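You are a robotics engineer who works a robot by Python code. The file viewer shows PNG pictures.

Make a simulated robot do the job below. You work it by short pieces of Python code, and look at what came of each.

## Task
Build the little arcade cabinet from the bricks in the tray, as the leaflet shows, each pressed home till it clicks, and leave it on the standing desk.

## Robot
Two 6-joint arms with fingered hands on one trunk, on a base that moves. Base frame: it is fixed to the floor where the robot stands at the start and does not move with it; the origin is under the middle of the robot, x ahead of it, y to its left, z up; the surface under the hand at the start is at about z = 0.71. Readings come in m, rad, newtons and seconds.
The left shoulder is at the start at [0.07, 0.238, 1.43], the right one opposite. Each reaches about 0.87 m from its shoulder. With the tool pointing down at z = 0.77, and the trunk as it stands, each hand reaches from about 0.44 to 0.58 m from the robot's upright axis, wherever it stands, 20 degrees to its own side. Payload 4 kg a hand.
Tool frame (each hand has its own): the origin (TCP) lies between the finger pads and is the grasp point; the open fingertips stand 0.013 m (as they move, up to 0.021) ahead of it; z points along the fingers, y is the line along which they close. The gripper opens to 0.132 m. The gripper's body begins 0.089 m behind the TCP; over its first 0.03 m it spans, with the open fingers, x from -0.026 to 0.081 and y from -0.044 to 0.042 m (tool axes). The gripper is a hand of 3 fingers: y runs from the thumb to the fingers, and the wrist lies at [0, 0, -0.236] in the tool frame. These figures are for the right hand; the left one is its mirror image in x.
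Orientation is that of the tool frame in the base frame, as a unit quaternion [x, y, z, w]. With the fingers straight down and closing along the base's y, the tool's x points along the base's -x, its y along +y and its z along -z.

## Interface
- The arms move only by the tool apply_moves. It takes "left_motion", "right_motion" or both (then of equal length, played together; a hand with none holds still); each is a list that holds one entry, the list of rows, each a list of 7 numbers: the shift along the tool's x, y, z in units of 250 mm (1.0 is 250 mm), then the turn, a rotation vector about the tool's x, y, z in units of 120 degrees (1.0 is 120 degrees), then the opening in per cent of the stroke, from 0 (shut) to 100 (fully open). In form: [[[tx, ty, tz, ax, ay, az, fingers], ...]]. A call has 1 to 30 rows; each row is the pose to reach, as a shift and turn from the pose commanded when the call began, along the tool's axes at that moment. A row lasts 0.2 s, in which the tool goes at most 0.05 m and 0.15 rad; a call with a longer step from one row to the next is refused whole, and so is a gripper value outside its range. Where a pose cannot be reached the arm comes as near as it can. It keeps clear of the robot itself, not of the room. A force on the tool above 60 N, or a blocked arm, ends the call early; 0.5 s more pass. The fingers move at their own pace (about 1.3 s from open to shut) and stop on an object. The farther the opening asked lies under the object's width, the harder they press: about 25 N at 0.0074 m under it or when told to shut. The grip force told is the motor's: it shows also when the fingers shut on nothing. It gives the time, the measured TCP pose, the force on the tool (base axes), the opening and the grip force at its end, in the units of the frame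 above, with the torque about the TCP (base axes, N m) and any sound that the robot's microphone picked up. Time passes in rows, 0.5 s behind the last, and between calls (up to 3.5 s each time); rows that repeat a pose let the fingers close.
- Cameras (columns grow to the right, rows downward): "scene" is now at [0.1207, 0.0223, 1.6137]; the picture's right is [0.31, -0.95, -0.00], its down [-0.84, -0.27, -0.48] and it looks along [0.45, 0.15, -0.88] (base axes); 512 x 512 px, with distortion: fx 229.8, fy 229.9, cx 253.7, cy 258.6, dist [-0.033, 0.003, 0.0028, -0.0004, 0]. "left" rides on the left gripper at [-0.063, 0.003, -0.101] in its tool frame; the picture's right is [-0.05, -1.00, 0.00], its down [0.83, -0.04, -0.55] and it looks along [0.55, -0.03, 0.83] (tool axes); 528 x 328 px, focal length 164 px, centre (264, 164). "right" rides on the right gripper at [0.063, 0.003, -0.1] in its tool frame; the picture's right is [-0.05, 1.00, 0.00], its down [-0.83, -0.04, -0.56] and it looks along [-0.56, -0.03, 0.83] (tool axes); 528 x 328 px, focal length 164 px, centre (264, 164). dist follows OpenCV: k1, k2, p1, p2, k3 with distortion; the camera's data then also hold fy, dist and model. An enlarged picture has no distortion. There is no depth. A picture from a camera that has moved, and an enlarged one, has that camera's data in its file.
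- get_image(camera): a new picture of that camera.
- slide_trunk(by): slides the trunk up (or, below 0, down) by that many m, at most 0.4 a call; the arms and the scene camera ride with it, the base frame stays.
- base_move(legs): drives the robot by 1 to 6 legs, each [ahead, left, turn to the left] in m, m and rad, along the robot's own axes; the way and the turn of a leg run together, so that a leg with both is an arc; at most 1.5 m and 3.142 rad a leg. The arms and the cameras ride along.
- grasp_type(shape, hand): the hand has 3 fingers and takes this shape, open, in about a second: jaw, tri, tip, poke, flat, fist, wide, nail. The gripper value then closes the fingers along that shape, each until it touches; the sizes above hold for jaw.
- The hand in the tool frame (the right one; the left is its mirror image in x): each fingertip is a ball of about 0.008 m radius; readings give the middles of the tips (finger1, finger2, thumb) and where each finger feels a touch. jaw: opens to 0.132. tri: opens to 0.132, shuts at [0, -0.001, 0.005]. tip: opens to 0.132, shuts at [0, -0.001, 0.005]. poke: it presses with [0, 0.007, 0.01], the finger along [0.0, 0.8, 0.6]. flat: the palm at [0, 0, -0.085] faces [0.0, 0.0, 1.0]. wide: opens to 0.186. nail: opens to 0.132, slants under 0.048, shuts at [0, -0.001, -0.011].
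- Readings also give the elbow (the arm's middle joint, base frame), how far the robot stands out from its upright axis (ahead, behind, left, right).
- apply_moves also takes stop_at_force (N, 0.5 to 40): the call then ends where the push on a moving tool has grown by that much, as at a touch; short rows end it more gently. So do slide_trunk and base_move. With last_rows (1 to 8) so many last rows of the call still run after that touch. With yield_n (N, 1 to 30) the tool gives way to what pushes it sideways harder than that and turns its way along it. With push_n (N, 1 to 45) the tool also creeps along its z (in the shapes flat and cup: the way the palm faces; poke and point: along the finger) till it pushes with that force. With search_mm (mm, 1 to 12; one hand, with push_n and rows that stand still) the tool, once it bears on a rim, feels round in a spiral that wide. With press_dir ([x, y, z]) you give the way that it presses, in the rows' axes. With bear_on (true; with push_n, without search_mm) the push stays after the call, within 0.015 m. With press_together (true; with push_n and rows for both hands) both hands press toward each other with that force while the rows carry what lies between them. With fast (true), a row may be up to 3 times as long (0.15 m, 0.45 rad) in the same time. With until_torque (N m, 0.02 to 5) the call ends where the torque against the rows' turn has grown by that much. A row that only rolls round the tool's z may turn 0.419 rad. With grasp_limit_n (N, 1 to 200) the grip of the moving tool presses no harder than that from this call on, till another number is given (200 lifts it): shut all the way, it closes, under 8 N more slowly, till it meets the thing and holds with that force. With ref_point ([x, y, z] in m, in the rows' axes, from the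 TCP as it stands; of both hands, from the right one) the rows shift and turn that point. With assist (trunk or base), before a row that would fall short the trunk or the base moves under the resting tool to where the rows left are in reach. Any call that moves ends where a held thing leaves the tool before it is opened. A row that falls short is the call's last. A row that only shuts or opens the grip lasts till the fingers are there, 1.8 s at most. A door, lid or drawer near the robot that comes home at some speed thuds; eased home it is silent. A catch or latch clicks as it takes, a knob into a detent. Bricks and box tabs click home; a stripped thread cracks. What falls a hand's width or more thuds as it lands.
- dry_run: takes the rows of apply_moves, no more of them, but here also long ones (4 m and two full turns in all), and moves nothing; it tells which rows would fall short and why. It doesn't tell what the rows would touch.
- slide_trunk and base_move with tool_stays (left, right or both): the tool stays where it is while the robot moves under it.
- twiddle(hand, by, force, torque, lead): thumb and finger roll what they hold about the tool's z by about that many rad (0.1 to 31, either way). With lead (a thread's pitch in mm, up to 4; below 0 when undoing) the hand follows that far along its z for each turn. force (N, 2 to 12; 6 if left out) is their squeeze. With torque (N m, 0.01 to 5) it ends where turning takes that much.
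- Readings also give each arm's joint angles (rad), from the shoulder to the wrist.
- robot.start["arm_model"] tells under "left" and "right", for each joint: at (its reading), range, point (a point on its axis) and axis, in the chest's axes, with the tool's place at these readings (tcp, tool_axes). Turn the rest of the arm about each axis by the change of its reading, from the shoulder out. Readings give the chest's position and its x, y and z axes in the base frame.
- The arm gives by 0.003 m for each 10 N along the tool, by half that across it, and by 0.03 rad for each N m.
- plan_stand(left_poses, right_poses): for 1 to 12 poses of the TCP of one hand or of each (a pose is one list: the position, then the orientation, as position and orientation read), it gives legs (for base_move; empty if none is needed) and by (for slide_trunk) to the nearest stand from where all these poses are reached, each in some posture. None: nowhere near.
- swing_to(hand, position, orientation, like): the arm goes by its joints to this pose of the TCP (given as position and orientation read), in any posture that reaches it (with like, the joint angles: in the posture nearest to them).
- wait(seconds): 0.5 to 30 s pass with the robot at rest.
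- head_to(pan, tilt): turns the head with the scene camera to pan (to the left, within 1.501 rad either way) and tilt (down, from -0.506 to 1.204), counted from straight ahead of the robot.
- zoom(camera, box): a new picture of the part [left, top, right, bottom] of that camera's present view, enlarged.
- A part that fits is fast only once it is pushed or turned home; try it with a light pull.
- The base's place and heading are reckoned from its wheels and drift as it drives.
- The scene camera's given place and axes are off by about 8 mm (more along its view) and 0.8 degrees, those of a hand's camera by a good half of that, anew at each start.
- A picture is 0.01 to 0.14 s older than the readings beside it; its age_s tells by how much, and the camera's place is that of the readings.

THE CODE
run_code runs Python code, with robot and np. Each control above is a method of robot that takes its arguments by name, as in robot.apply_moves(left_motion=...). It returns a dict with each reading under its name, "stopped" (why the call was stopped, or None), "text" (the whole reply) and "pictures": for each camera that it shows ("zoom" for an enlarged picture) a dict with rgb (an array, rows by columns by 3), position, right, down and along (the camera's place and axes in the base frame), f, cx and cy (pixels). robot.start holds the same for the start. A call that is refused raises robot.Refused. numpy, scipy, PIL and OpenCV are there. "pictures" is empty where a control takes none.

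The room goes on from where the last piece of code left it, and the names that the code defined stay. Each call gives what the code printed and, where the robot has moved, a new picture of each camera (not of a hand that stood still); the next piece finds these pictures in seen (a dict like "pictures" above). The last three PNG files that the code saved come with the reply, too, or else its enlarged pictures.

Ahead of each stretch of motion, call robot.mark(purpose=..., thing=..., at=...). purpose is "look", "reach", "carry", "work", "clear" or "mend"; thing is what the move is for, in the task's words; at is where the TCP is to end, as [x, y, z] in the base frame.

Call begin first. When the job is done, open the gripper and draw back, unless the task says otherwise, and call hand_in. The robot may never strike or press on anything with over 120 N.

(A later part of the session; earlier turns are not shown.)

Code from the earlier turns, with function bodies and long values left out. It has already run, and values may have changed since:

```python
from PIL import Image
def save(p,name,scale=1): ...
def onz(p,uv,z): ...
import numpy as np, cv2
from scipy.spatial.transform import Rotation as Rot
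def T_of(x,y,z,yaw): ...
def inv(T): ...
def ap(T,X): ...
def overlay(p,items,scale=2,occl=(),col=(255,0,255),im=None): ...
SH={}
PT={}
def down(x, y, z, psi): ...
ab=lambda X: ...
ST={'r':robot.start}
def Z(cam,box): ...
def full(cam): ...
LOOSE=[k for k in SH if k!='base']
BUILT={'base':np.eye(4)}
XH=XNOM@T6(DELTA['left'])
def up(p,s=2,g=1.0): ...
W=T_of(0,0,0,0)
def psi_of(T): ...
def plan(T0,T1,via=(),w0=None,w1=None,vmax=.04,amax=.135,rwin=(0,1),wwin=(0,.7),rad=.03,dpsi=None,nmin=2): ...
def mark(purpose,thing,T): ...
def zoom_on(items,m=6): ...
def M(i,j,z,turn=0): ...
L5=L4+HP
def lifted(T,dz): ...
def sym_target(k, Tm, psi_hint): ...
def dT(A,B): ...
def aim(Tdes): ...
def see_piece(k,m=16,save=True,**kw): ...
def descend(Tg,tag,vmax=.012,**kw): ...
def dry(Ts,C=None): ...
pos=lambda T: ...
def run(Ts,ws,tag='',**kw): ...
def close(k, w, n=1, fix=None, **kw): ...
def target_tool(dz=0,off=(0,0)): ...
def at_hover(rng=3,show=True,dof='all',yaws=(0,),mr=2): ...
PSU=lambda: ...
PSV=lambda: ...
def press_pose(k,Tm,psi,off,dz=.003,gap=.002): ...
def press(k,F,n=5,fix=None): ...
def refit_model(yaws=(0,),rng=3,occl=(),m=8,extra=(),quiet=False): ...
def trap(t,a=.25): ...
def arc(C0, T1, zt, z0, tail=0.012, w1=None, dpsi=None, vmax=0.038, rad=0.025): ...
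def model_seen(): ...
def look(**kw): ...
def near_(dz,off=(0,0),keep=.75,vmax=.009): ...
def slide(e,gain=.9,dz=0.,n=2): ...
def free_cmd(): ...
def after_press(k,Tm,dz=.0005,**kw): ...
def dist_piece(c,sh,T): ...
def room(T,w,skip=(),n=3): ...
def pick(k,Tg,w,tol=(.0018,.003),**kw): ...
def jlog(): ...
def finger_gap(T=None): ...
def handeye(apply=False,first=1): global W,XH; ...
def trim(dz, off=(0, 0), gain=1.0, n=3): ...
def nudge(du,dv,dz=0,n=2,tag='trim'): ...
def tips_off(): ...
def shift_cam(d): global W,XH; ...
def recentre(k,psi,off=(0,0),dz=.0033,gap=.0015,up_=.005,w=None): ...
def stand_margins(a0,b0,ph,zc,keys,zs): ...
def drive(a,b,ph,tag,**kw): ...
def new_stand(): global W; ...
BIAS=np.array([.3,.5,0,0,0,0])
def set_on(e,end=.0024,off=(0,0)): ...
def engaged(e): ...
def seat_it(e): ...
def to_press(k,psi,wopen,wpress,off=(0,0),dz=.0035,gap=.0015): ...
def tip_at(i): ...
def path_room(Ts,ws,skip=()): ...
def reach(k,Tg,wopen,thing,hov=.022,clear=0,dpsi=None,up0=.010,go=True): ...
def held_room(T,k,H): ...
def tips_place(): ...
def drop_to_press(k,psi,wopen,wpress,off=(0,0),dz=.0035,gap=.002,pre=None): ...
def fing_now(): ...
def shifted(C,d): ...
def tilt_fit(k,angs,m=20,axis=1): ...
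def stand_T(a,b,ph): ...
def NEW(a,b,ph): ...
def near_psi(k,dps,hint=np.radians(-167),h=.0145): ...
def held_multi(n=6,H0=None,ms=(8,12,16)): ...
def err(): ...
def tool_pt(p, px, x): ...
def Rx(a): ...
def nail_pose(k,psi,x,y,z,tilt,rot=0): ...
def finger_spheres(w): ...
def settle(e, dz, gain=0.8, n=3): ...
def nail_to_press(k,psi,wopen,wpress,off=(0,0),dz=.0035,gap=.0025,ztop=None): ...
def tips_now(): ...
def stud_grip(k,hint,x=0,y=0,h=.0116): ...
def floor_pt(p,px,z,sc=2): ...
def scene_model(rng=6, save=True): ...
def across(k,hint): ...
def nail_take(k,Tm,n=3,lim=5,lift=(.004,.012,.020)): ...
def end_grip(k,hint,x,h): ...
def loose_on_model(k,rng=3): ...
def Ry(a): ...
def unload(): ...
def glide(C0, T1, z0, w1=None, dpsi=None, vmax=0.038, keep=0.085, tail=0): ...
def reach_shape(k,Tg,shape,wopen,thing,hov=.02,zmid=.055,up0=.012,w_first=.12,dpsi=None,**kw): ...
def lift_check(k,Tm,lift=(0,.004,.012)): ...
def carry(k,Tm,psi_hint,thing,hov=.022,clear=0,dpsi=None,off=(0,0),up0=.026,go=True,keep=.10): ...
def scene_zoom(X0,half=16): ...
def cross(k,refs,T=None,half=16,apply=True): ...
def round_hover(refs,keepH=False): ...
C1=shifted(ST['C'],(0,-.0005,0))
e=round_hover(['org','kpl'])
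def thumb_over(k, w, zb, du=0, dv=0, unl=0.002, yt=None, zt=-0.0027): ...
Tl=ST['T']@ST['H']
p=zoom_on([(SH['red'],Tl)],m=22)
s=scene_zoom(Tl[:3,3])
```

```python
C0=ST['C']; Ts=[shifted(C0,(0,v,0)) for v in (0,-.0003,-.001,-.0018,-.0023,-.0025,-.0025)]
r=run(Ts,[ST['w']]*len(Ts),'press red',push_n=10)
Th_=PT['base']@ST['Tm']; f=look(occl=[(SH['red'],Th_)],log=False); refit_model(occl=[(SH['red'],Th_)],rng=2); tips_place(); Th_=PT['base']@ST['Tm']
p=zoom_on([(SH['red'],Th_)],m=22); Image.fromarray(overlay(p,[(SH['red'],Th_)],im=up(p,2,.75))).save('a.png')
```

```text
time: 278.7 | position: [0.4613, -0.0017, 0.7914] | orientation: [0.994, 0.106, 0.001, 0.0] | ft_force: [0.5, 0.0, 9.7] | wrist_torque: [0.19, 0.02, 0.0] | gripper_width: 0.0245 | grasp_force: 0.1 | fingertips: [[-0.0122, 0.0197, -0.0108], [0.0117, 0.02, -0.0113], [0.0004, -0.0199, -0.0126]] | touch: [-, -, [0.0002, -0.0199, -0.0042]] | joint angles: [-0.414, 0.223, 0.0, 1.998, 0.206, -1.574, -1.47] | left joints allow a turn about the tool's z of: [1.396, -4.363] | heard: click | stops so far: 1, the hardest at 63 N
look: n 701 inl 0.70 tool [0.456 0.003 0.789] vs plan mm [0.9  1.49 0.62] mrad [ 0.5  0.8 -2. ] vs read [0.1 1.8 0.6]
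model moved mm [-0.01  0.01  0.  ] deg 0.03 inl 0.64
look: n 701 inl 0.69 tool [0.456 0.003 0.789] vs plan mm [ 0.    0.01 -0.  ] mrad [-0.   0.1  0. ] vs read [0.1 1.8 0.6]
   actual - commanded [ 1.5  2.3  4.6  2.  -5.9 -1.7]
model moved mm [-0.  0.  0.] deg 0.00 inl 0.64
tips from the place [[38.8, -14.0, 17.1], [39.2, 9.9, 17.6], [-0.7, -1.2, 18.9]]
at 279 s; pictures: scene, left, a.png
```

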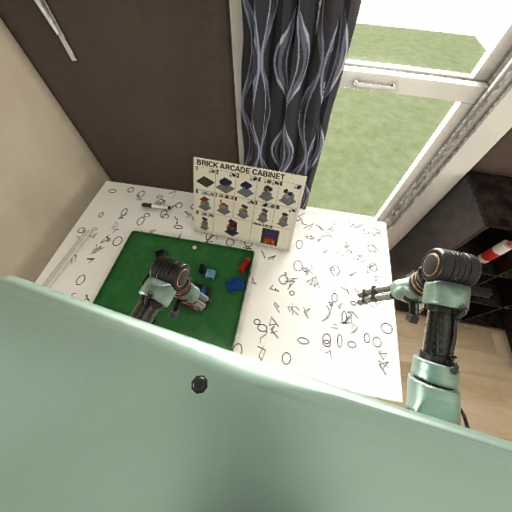

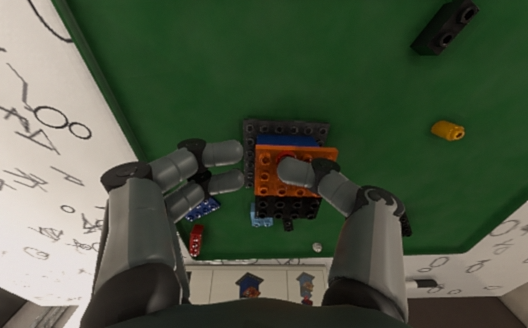

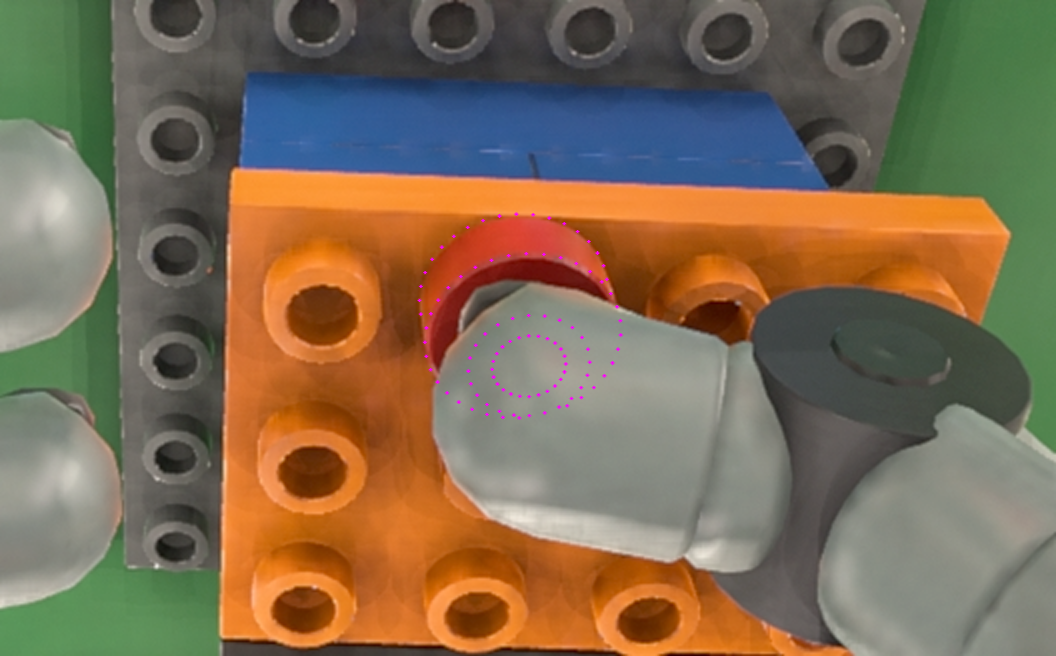

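```python
BUILT['red']=ST['Tm'].copy()
import inspect
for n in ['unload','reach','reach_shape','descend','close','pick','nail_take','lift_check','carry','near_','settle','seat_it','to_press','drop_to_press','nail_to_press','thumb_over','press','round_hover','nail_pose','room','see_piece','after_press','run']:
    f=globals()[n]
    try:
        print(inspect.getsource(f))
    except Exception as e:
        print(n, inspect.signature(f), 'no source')
print({k:(v if not hasattr(v,'shape') else v.shape) for k,v in ST.items() if k!='r'})
print(LOOSE, list(BUILT))
```

```text
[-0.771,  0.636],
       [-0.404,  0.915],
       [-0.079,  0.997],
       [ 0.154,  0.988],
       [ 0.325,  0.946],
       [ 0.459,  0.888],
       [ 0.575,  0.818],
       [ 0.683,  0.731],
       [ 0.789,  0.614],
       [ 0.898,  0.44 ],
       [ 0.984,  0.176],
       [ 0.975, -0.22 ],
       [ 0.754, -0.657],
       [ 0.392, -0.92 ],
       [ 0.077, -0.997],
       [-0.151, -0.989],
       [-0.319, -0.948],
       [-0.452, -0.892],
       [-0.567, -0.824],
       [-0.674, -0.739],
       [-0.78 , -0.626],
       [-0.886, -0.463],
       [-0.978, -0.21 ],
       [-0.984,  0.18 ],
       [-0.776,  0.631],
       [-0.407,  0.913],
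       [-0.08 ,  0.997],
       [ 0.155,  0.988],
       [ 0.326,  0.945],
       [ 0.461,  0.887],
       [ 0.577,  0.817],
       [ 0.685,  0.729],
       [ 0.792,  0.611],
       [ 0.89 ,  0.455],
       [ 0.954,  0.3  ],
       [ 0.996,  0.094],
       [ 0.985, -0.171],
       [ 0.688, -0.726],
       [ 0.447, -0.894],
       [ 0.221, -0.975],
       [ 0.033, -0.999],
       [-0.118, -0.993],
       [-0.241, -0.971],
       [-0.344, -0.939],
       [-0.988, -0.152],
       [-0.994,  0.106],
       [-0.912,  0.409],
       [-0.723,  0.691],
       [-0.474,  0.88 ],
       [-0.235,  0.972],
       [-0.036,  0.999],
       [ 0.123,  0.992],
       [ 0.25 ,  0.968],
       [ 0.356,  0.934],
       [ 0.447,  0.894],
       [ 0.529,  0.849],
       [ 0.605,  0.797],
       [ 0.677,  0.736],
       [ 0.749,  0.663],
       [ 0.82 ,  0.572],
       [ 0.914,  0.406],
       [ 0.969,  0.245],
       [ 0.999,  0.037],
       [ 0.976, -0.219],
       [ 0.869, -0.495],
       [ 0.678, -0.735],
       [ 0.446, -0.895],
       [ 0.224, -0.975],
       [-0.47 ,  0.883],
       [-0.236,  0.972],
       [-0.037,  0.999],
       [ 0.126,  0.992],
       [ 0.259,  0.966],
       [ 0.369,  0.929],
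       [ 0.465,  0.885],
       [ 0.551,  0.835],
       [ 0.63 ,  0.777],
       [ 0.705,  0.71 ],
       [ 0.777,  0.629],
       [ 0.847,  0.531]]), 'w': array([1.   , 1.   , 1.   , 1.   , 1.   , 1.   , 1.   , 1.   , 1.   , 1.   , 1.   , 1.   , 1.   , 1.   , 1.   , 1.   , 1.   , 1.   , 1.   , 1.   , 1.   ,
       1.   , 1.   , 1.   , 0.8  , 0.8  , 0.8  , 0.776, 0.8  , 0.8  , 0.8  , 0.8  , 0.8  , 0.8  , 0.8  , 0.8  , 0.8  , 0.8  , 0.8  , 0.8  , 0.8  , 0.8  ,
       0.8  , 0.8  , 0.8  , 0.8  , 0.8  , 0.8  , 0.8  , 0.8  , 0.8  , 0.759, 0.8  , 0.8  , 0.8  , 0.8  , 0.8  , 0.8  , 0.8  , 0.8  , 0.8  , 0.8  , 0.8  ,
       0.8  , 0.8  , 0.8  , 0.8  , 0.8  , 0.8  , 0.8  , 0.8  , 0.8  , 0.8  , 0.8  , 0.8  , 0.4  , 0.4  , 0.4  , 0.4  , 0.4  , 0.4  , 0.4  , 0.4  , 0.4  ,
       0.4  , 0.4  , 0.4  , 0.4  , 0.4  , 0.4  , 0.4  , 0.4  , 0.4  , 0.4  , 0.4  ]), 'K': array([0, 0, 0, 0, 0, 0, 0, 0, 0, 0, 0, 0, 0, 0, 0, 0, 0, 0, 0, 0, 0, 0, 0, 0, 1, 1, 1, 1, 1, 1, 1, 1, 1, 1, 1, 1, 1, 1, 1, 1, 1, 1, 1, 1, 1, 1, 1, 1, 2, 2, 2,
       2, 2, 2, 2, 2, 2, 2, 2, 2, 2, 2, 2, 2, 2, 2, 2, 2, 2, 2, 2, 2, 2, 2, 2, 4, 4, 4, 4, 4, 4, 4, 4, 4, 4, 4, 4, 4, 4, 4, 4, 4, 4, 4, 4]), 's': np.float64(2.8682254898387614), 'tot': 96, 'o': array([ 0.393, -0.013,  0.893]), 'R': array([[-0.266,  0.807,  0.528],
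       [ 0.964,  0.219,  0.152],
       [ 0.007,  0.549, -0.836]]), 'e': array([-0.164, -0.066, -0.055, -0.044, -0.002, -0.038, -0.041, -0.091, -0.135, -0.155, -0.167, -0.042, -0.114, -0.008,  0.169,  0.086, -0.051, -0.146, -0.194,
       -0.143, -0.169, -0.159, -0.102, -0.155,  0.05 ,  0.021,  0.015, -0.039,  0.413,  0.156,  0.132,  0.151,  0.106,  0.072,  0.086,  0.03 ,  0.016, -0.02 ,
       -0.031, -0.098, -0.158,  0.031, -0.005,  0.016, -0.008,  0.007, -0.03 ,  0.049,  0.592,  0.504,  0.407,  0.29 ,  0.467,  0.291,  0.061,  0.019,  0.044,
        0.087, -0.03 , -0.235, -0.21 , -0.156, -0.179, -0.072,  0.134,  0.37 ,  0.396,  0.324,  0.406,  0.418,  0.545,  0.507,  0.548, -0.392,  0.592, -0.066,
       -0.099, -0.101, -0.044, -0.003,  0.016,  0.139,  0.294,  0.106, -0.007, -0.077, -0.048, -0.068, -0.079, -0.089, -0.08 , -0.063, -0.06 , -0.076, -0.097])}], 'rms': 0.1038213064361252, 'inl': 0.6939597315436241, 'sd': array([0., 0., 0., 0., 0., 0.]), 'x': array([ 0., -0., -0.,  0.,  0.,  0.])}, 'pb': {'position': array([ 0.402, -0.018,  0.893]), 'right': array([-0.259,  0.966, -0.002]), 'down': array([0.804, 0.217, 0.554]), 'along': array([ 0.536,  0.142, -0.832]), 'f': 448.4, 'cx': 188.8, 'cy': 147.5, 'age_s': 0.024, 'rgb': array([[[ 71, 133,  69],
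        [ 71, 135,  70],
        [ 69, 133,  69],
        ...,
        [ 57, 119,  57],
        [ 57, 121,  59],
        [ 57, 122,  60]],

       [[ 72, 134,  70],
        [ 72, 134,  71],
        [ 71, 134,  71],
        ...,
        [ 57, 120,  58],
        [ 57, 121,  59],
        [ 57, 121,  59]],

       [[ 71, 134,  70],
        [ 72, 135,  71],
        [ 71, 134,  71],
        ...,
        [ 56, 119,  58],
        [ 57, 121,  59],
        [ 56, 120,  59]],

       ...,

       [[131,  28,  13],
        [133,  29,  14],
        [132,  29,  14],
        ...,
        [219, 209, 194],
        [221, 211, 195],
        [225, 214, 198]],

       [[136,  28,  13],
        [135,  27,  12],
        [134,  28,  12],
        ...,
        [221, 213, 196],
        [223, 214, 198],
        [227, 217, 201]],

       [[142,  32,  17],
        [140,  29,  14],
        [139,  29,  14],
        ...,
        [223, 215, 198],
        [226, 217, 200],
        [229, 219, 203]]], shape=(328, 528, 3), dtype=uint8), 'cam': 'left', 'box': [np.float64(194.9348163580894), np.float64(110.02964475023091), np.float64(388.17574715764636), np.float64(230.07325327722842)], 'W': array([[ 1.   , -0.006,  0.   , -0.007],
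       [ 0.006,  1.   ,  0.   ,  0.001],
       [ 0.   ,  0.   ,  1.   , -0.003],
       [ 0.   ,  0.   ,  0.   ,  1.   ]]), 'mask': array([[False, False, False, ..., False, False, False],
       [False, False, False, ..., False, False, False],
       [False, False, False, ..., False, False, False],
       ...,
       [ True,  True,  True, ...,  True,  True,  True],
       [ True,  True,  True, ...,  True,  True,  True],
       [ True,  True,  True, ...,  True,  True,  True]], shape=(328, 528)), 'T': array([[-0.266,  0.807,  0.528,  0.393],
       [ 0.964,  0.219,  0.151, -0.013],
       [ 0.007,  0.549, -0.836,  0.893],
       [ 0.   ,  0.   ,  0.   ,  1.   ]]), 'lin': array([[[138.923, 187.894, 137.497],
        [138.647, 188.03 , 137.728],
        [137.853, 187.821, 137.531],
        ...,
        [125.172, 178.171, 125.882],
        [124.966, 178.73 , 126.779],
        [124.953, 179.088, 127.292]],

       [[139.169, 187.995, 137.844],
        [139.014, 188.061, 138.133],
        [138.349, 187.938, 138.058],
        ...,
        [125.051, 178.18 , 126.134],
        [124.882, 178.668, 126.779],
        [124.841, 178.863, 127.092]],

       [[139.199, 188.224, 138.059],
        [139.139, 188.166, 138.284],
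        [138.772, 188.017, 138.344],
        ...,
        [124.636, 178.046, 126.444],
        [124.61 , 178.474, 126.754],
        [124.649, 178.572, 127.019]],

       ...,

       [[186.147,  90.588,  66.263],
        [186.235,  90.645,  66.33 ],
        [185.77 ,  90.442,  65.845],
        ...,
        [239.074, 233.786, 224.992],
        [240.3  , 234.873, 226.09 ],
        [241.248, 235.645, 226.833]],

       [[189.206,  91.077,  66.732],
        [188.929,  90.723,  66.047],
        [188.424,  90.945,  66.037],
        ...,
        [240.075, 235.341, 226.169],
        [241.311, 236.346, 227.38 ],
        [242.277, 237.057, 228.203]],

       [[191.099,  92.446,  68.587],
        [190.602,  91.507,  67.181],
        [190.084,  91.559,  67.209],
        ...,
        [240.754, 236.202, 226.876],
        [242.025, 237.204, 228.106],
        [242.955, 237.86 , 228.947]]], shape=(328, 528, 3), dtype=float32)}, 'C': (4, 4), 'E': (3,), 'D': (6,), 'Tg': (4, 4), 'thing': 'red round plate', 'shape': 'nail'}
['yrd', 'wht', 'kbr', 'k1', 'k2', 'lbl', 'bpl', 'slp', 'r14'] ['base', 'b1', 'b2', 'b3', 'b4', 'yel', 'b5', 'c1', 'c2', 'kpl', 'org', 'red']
at 279 s; pictures: none, as the robot has not moved
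```

```python
p=full('scene'); save(p,'s.png',2)
```

```text
at 279 s; pictures: s.png
```

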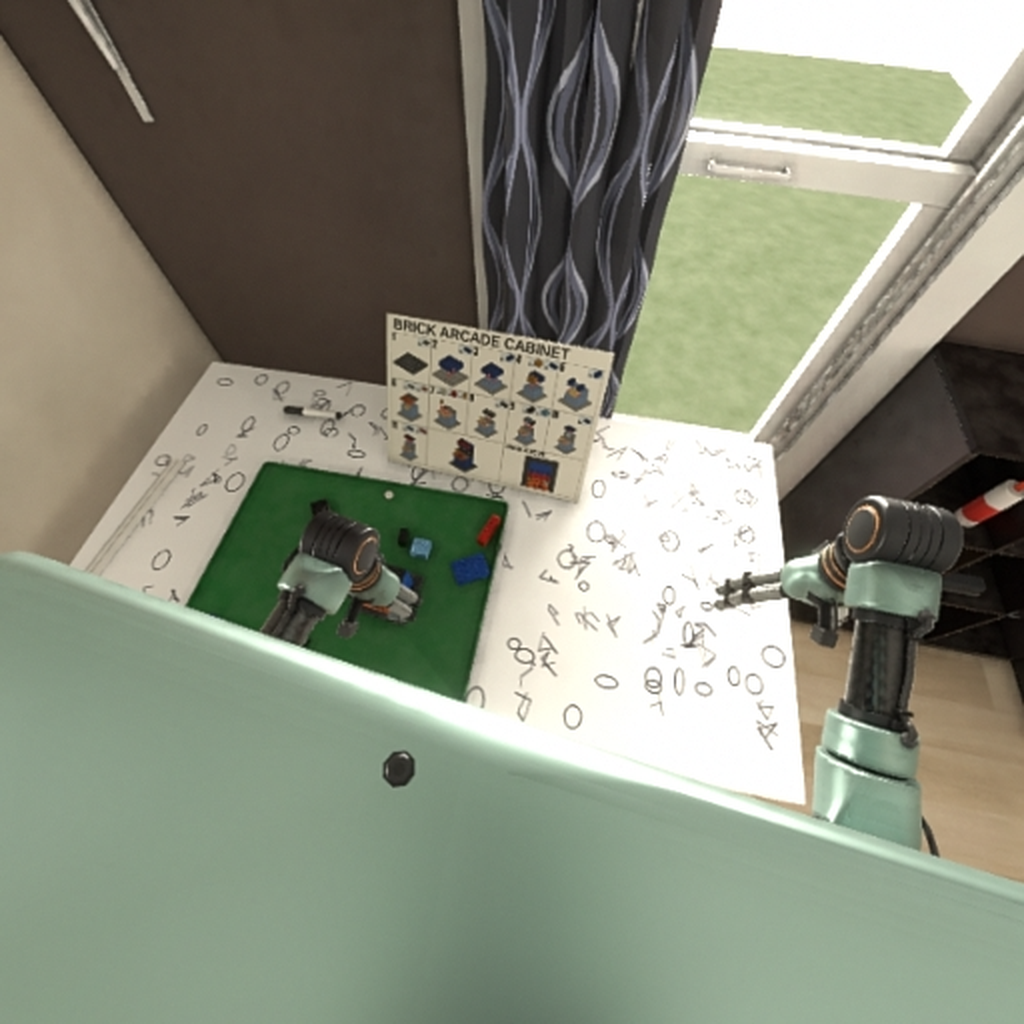

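```python
def reach2(k,Tg,wopen,thing,hov=.02,clear=0,dpsi=None,up0=.010,go=True,bias=(0,0,0),**kw):
    D0=ST['D'].copy(); U=unload(); C0=U[-1] if U else ST['C']; z0=max(ST['T'][2,3]+up0,C0[2,3]+.002); ST['D']=BIAS+np.r_[bias,0,0,0]; Th=aim(lifted(Tg,hov)); D1=ST['D']; ST['D']=D0
    Ts,ws=arc(C0,Th,max(clear,z0+.010),z0,w1=wopen,dpsi=dpsi)
    far=[(T,w) for T,w in zip(Ts,ws) if np.linalg.norm((T-C0)[:2,3])>.004]; pr=path_room(*zip(*far)); m=min(pr,key=lambda a:a[1]); dr=dry(U+Ts); print('rows',len(U),len(Ts),'least room on the way',m,dr[:60])
    if not go or m[1]<3 or not dr.startswith('every'): print('NOT MOVED',pr); return None
    ST['Tg']=Tg.copy(); ST['thing']=thing; mark('reach',thing,Tg); r=run(U+Ts,[ST['w']]*len(U)+ws,'reach '+k,**kw); ST['D']=D1; return r
print({k:(np.round(T[:3,3]*1000,1).tolist(),SH[k]) for k,T in BUILT.items()})
k='wht'; psi=np.radians(-165)
Tg=nail_pose(k,psi,-.0063,.0004,-.0018,-.01); print(room(Tg,.028,skip=(k,)),BIAS,ST['D'])
r=reach2(k,Tg,.028,'white round plate',hov=.018,go=False)
```

```text
{'base': ([0.0, 0.0, 0.0], (6, 6, 0.0064, 'box')), 'b1': ([0.0, -16.0, 6.4], (4, 2, 0.0192, 'box')), 'b2': ([0.0, 16.0, 6.4], (4, 2, 0.0192, 'box')), 'b3': ([-16.0, 0.0, 25.6], (4, 2, 0.0192, 'box')), 'b4': ([16.0, 0.0, 25.6], (4, 2, 0.0192, 'box')), 'yel': ([0.0, -16.0, 44.8], (2, 2, 0.0192, 'box')), 'b5': ([0.0, 16.0, 44.8], (4, 2, 0.0192, 'box')), 'c1': ([-24.0, -16.0, 44.8], (2, 1, 0.0192, 'box')), 'c2': ([24.0, -16.0, 44.8], (2, 1, 0.0192, 'box')), 'kpl': ([0.0, 16.0, 64.0], (4, 2, 0.0064, 'box')), 'org': ([0.0, -24.0, 64.0], (4, 3, 0.0064, 'box')), 'red': ([8.0, -40.0, 70.4], (1, 1, 0.0064, 'round'))}
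[('rim', np.float64(9.8)), ('k2', np.float64(47.4)), ('kbr', np.float64(66.0))] [0.3 0.5 0.  0.  0.  0. ] [ 1.467  2.264  4.595  1.962 -5.857 -1.709]
rows 5 13 least room on the way ('wht', 16.4) every row is in reach
NOT MOVED [('red', 21.6), ('org', 24.8), ('kpl', 24.9), ('kpl', 24.7), ('kpl', 24.9), ('kpl', 26.8), ('kpl', 34.4), ('kpl', 45.8), ('kpl', 58.4), ('kpl', 72.0), ('k2', 76.7), ('k2', 79.1), ('k2', 83.8), ('wht', 89.0), ('wht', 74.2), ('wht', 59.9), ('wht', 46.9), ('wht', 34.3), ('wht', 27.1), ('wht', 20.4), ('wht', 18.4), ('wht', 16.4)]
at 279 s; pictures: scene
```

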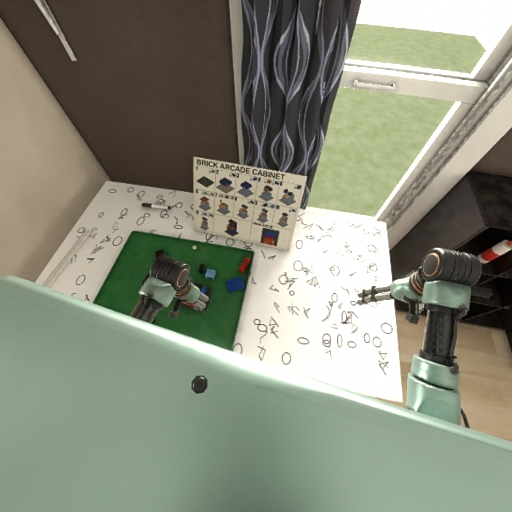

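```python
p=full('scene')
for px in [(386/2,478/2),(580/2,505/2),(388/2,494/2)]:
    X=onz(p,np.array(px,float),.71); print(ab(ap(W,X)) if True else 0)
print(ab(PT['wht'][:3,3]))
z=Z('scene',[170,200,270,290]); save(z,'s.png',1)
```

```text
[ 0.714 -0.014]
[ 0.73  -0.426]
[ 0.677 -0.031]
[ 0.682 -0.044]
at 279 s; pictures: s.png
```

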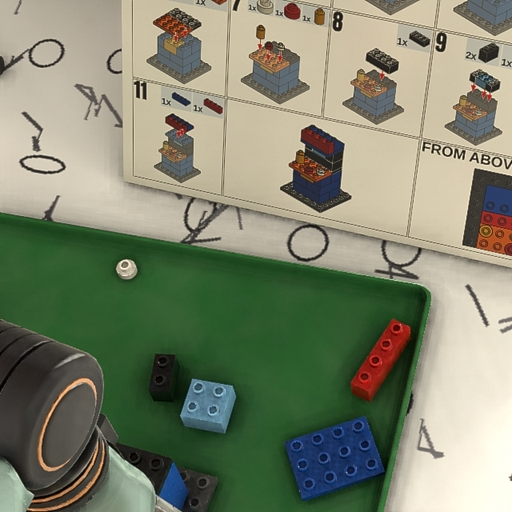

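```python
for px in [(124,183),(500,262),(126,269)]:
    X=onz(z,np.array(px,float),.71); print(px,ab(ap(W,X)),ab(X))
# top-left corner of the leaflet: ray in tray coordinates
o=ap(W,np.array(p['position']))
for px in [(387/2,315/2),(613/2,352/2)]:
    for zz in (.85,.9,.95,1.0):
        X=onz(p,np.array(px,float),zz); print(px,zz,ab(ap(W,X)))
```

```text
(124, 183) [ 0.758 -0.003] [ 0.764 -0.01 ]
(500, 262) [ 0.744 -0.331] [ 0.748 -0.338]
(126, 269) [ 0.676 -0.032] [ 0.682 -0.039]
(193.5, 157.5) 0.85 [1.043 0.061]
(193.5, 157.5) 0.9 [0.984 0.029]
(193.5, 157.5) 0.95 [ 0.924 -0.004]
(193.5, 157.5) 1.0 [ 0.864 -0.037]
(306.5, 176.0) 0.85 [ 1.025 -0.438]
(306.5, 176.0) 0.9 [ 0.967 -0.434]
(306.5, 176.0) 0.95 [ 0.909 -0.429]
(306.5, 176.0) 1.0 [ 0.85  -0.425]
at 279 s; pictures: none, as the robot has not moved
```

```python
r=reach2(k,Tg,.028,'white round plate',hov=.018,bias=(-1,1,0))
see_piece(k,m=16); print('want',((inv(lifted(Tg,.018))@PT[k])[:3,3]*1000).round(2), ST['D'])
```

```text
rows 5 13 least room on the way ('wht', 15.4) every row is in reach
time: 282.7 | position: [0.6657, 0.1601, 0.7302] | orientation: [0.992, 0.125, 0.001, 0.006] | ft_force: [0.8, 0.1, 0.1] | wrist_torque: [-0.01, 0.0, -0.05] | gripper_width: 0.0264 | grasp_force: 0.1 | fingertips: [[-0.0123, 0.0222, -0.0113], [0.0114, 0.0206, -0.0109], [-0.0004, -0.0238, -0.0112]] | joint angles: [0.461, 0.3, 0.0, 0.766, 0.293, -1.255, -1.751] | left joints allow a turn about the tool's z of: [1.222, -4.712] | stops so far: 1, the hardest at 63 N
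look: n 434 inl 0.84 tool [0.656 0.167 0.728] vs plan mm [-0.55  0.05 -0.95] mrad [-1.7  0.4 -4.2] vs read [-0.7  1.8  0.1]
   actual - commanded [-0.5  0.  -1.  -1.7  0.4 -4.2]
wht moved mm [0.08 0.01 0.  ] deg 0.00 inl 0.94
   in tool mm [ 6.62 -2.03 15.22]
want [ 6.38 -0.55 16.2 ] [-0.547  0.048 -0.955 -1.665  0.399 -4.204]
at 283 s; pictures: scene, left, a.png
```

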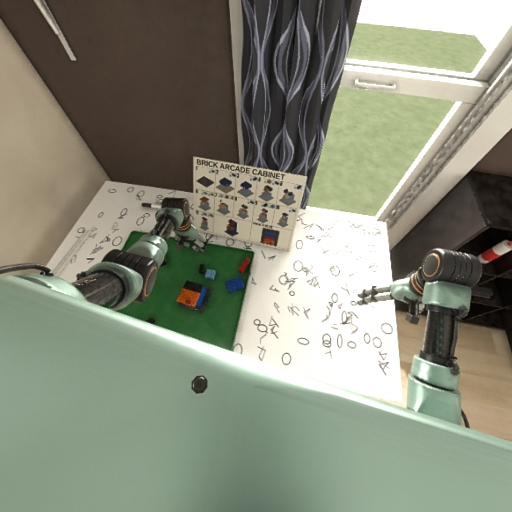

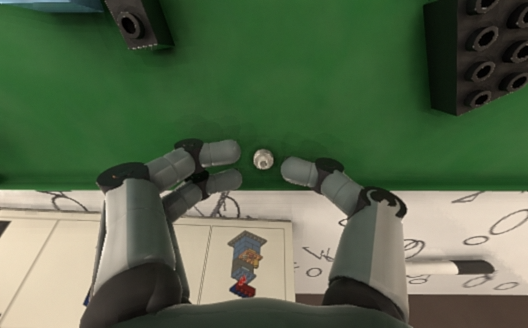

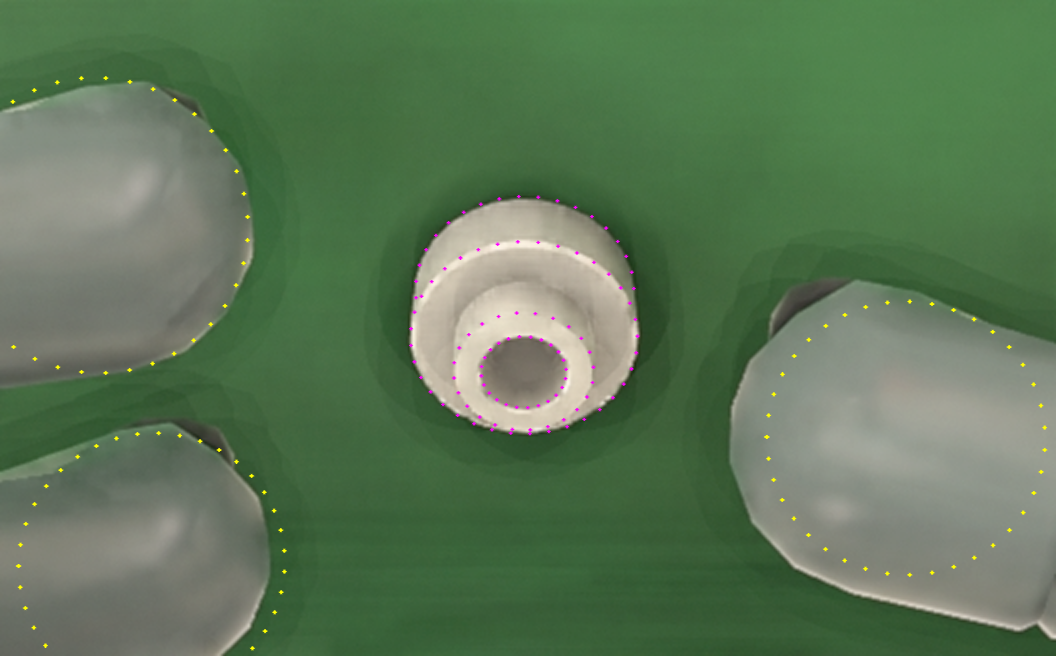

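```python
print('red H',(ST['H'][:3,3]*1000).round(2))
Tg=nail_pose(k,psi,-.0063,.0004,-.0018,-.01); ST['Tg']=Tg
r=descend(Tg,'down '+k); see_piece(k,save=False); print('want',((inv(Tg)@PT[k])[:3,3]*1000).round(2))
d=(inv(ST['T'])@PT[k])[:3,3]-(inv(Tg)@PT[k])[:3,3]; print(d*1000)
if abs(d[0])<.0008 and abs(d[1])<.0015:
    r=run([ST['C']]*3,[ST['w']]*3,'nails down',push_n=2.8); see_piece(k)
```

```text
red H [-6.73 -2.19 -2.04]
time: 283.5 | position: [0.6638, 0.1611, 0.7164] | orientation: [0.992, 0.13, 0.002, 0.005] | ft_force: [0.1, -0.3, -0.5] | wrist_torque: [0.0, -0.01, -0.03] | gripper_width: 0.0264 | grasp_force: 0.1 | fingertips: [[-0.0123, 0.0222, -0.0113], [0.0114, 0.0206, -0.0109], [-0.0004, -0.0238, -0.0112]] | joint angles: [0.508, 0.291, 0.0, 0.641, 0.286, -1.18, -1.768] | left joints allow a turn about the tool's z of: [1.222, -4.712] | stops so far: 1, the hardest at 63 N
look: n 295 inl 0.83 tool [0.657 0.169 0.713] vs plan mm [-0.16  0.39  1.61] mrad [-2.5 -0.1 -0.3] vs read [-0.1  2.3  0.1]
   actual - commanded [-0.2  0.4  1.6 -2.5 -0.1 -0.3]
wht moved mm [ 0.05 -0.    0.  ] deg 0.00 inl 0.98
   in tool mm [ 5.88 -0.14  0.76]
want [ 6.35 -0.37 -1.8 ]
[-0.466  0.223  2.566]
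time: 284.3 | position: [0.6649, 0.1616, 0.7127] | orientation: [0.992, 0.13, 0.001, 0.005] | ft_force: [0.5, 0.0, 1.0] | mean force: [0.1, 0.31, -0.01] | wrist_torque: [0.01, -0.01, -0.01] | gripper_width: 0.0265 | grasp_force: 0.1 | fingertips: [[-0.0123, 0.0222, -0.0113], [0.0114, 0.0206, -0.0109], [-0.0004, -0.0238, -0.0112]] | touch: [-, -, [0.0002, -0.0228, -0.0027]] | joint angles: [0.52, 0.288, 0.0, 0.607, 0.283, -1.161, -1.773] | left joints allow a turn about the tool's z of: [1.222, -4.712] | stops so far: 1, the hardest at 63 N
look: n 255 inl 0.85 tool [0.656 0.168 0.71 ] vs plan mm [-0.8   1.51  0.15] mrad [-1.6  1.3 -0.3] vs read [-0.9  1.9  0.1]
   actual - commanded [-0.3  2.3  0.3 -8.   2.7  2.9]
wht moved mm [0.03 0.01 0.  ] deg 0.00 inl 0.97
   in tool mm [ 6.14 -0.65 -2.49]
at 284 s; pictures: scene, left, a.png
```

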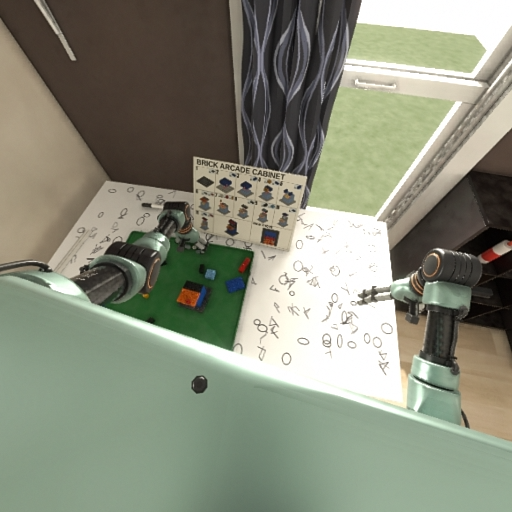

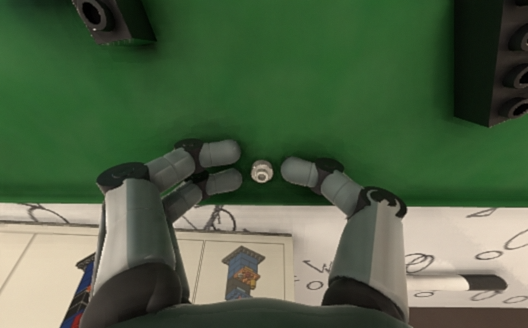

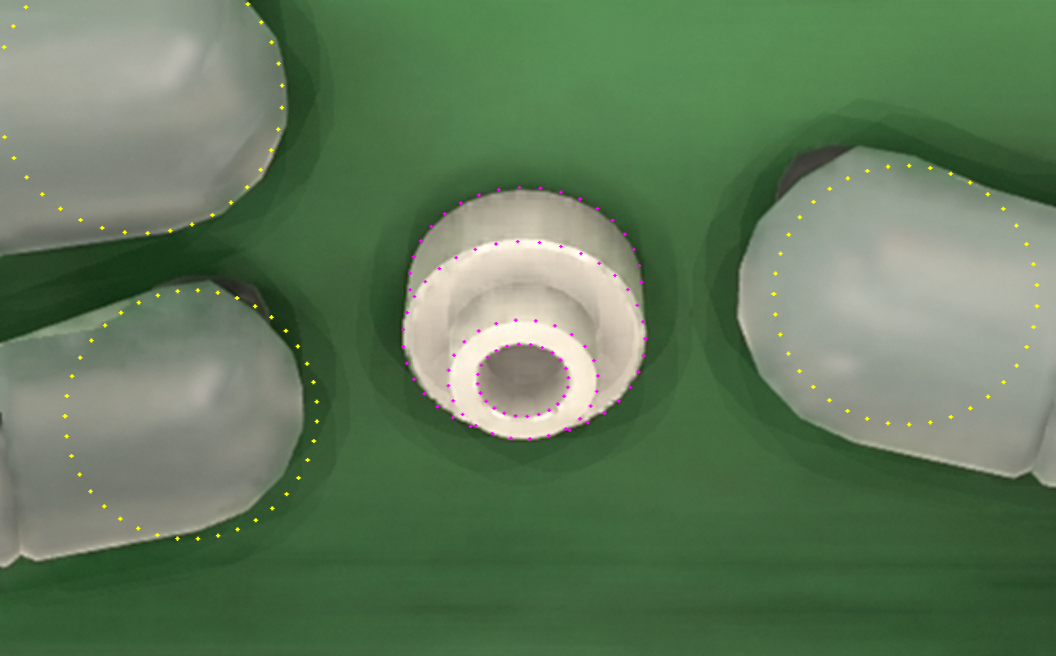

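```python
r=close(k,0.,n=3,push_n=3,grasp_limit_n=3.5)
print((ST['H'][:3,3]*1000).round(2))
Tm=M(4,1,L5)
if r['left_gripper_width']>.004: r=lift_check(k,Tm)
```

```text
time: 286.3 | position: [0.6648, 0.1606, 0.7124] | orientation: [0.992, 0.13, 0.002, 0.005] | ft_force: [0.4, 0.2, 2.6] | mean force: [-0.39, 0.12, 2.49] | wrist_torque: [0.04, -0.02, -0.01] | gripper_width: 0.0066 | grasp_force: 3.8 | fingertips: [[-0.0121, 0.0069, -0.0122], [0.0125, 0.0123, -0.0108], [-0.0008, -0.0146, -0.0118]] | touch: [-, [0.0088, 0.0071, -0.007], [0.004, -0.0096, -0.0053]] | joint angles: [0.525, 0.286, 0.0, 0.597, 0.283, -1.154, -1.775] | left joints allow a turn about the tool's z of: [1.222, -4.712] | stops so far: 1, the hardest at 63 N
look: n 148 inl 0.91 tool [0.657 0.168 0.71 ] vs plan mm [ 0.67  0.09 -0.12] mrad [ 1.5 -7.7 -0.8] vs read [-0.6  2.5  0.5]
   actual - commanded [ 0.8  2.2  1.3 -2.  -5.9  1.9]
held wht in tool mm [ 5.17 -0.79 -3.99] change [-0.32 -0.04 -1.42] mrad [-27.  -5.  -0.] up [-0.002  0.027] inl 0.91 sd [ 0.07  0.72  0.86 18.72 16.89]
[ 5.17 -0.79 -3.99]
time: 287.3 | position: [0.6634, 0.1613, 0.723] | orientation: [0.992, 0.13, 0.002, 0.005] | ft_force: [-0.8, -0.6, 0.3] | wrist_torque: [-0.02, 0.01, 0.01] | gripper_width: 0.0066 | grasp_force: 3.9 | fingertips: [[-0.0121, 0.0069, -0.0122], [0.0125, 0.0123, -0.0108], [-0.0008, -0.0146, -0.0118]] | touch: [-, [0.0081, 0.0059, -0.0069], [0.0033, -0.0093, -0.0063]] | joint angles: [0.489, 0.297, 0.0, 0.696, 0.29, -1.215, -1.758] | left joints allow a turn about the tool's z of: [1.222, -4.712] | stops so far: 1, the hardest at 63 N
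look: n 254 inl 0.91 tool [0.657 0.169 0.722] vs plan mm [0.5  3.05 0.72] mrad [-2.6 -3.4  2. ] vs read [0.3 2.1 1. ]
   actual - commanded [ 0.5  3.1  0.7 -2.6 -3.4  2. ]
held wht in tool mm [ 5.55 -0.89 -2.9 ] change [ 0.38 -0.1   1.09] mrad [-13.  13.  -0.] up [-0.016  0.037] inl 0.95 sd [ 0.08  0.66  0.79 16.73 17.9 ]
[[-17.7   7.8  -9.3]
 [  6.9  13.2  -7.9]
 [ -6.4 -13.7  -8.9]] height 0.0117
at 287 s; pictures: scene, left, a.png
```

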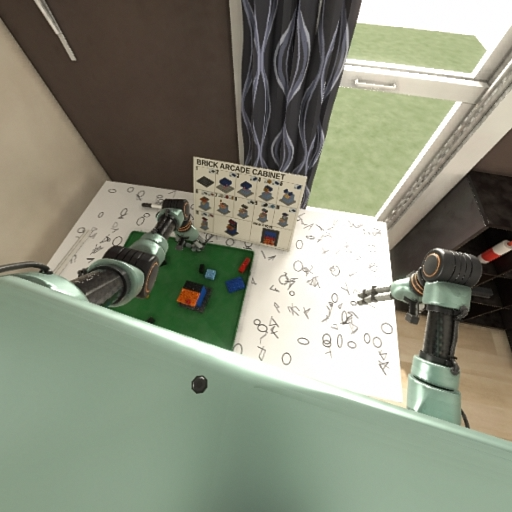

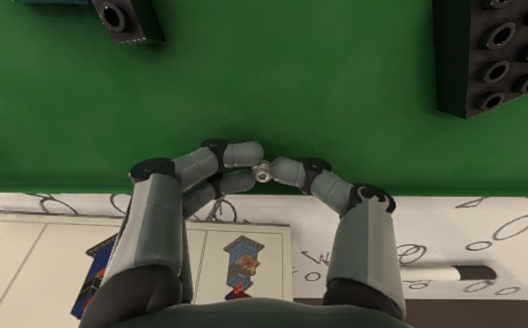

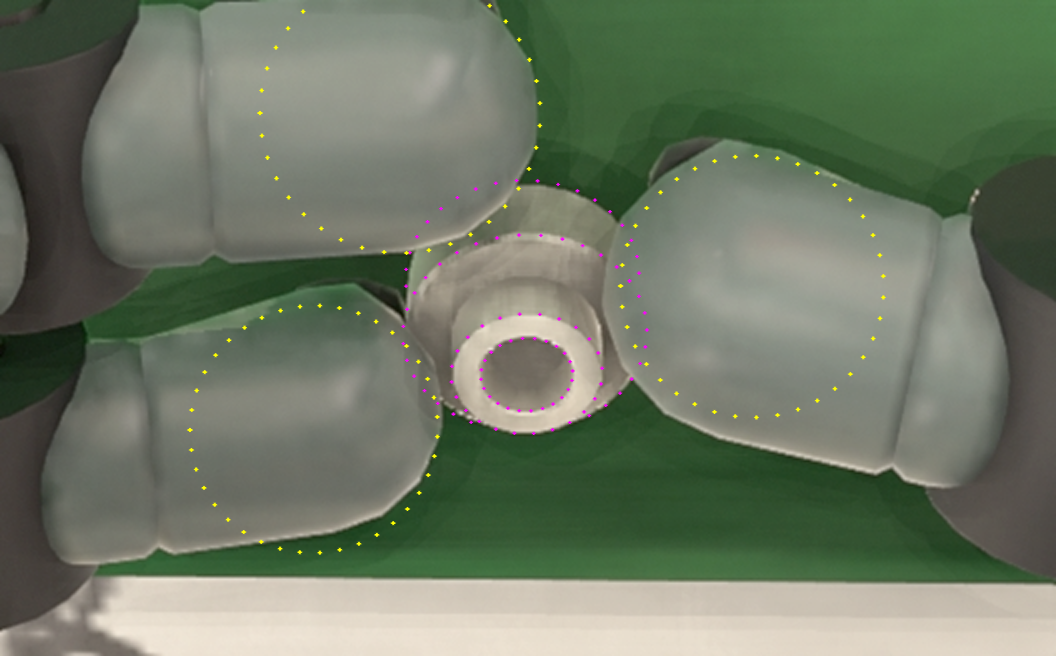

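```python
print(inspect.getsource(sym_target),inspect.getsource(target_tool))
p=held_multi(n=6)
print((ST['H'][:3,3]*1000).round(2),ST['H'][:3,2])
```

```text
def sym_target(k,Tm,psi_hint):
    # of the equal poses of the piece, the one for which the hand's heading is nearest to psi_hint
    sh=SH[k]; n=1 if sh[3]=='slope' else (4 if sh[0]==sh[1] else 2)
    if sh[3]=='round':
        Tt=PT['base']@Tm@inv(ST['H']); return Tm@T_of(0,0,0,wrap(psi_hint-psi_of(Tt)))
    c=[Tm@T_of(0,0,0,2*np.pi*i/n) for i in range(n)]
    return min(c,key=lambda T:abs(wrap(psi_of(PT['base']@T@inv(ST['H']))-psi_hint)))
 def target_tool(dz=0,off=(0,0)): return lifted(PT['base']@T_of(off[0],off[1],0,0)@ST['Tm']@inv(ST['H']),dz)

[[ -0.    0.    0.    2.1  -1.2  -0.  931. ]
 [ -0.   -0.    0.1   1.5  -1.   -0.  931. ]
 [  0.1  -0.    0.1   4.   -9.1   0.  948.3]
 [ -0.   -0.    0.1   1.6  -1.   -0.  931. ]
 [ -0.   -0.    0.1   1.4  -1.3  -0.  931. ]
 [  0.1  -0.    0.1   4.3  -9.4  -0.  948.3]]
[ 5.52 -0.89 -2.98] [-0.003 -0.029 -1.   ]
at 287 s; pictures: 3089_zoom.png, 3090_zoom.png, 3091_zoom.png
```

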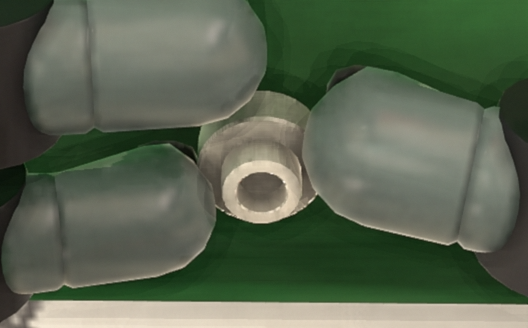

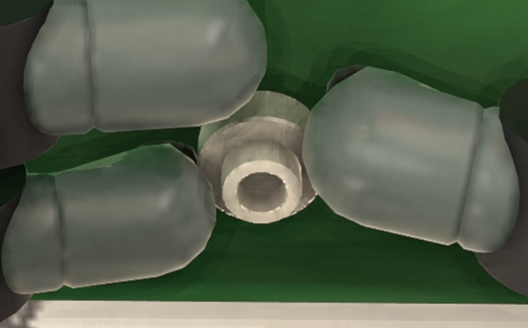

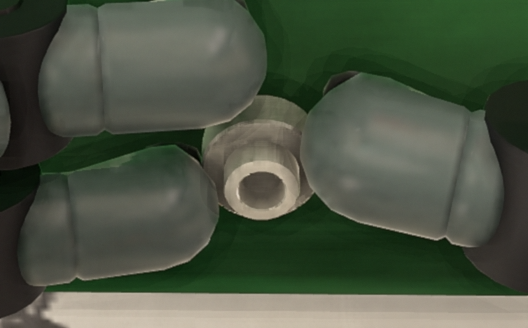

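```python
H=ST['H'].copy(); o=XH[:3,3]; d=H[:3,3]-o; d/=np.linalg.norm(d); H[:3,3]+=d*(.0003/d[2])
zt=np.array([-.002,-.015,-1]); zt/=np.linalg.norm(zt); ax=np.cross(H[:3,2],zt); H[:3,:3]=Rot.from_rotvec(ax).as_matrix()@H[:3,:3]; ST['H']=H
r=carry(k,Tm,PSV(),'white round plate',hov=.011,up0=.015)
if r is not None: e=round_hover(['org','kpl'])
```

```text
rows 17 least room: fingers ('org', 6.3) piece ('org', 6.7) psi -77
time: 291.1 | position: [0.4833, -0.0024, 0.7954] | orientation: [0.625, 0.781, -0.008, -0.002] | ft_force: [0.7, 0.2, 0.2] | wrist_torque: [0.02, 0.02, 0.03] | gripper_width: 0.0066 | grasp_force: 3.9 | fingertips: [[-0.0121, 0.0069, -0.0122], [0.0125, 0.0123, -0.0108], [-0.0008, -0.0146, -0.0118]] | touch: [-, [0.0092, 0.0062, -0.0068], [0.003, -0.008, -0.0064]] | joint angles: [-0.342, 0.199, 0.0, 1.96, 0.195, -1.623, 0.094] | left joints allow a turn about the tool's z of: [2.967, -2.793] | stops so far: 1, the hardest at 63 N
look: n 946 inl 0.81 tool [0.475 0.004 0.792] vs plan mm [-0.52  0.29  0.84] mrad [-1.2 -1.4  5. ] vs read [-2.1  1.5 -0.6]
   actual - commanded [-0.5  0.3  0.8 -1.2 -1.4  5. ]
held wht in tool mm [ 6.74 -1.06 -1.41] change [ 1.01 -0.16  1.27] mrad [-10.  19.  -0.] up [-0.007 -0.02 ] inl 0.90 sd [ 0.08  0.54  0.68 14.02 17.17]
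model moved mm [-0.03  0.08  0.  ] deg 0.13 inl 0.77
cross: inl 0.13 0.65 along the ray 0.62 mm, miss 0.09 mm
H [ 6.17 -1.04 -2.23]
piece vs target (u,v,z): mm [ 1.07 -0.06 11.09] mrad [11. 17.  3.]
at 291 s; pictures: scene, left, s.png, a.png
```

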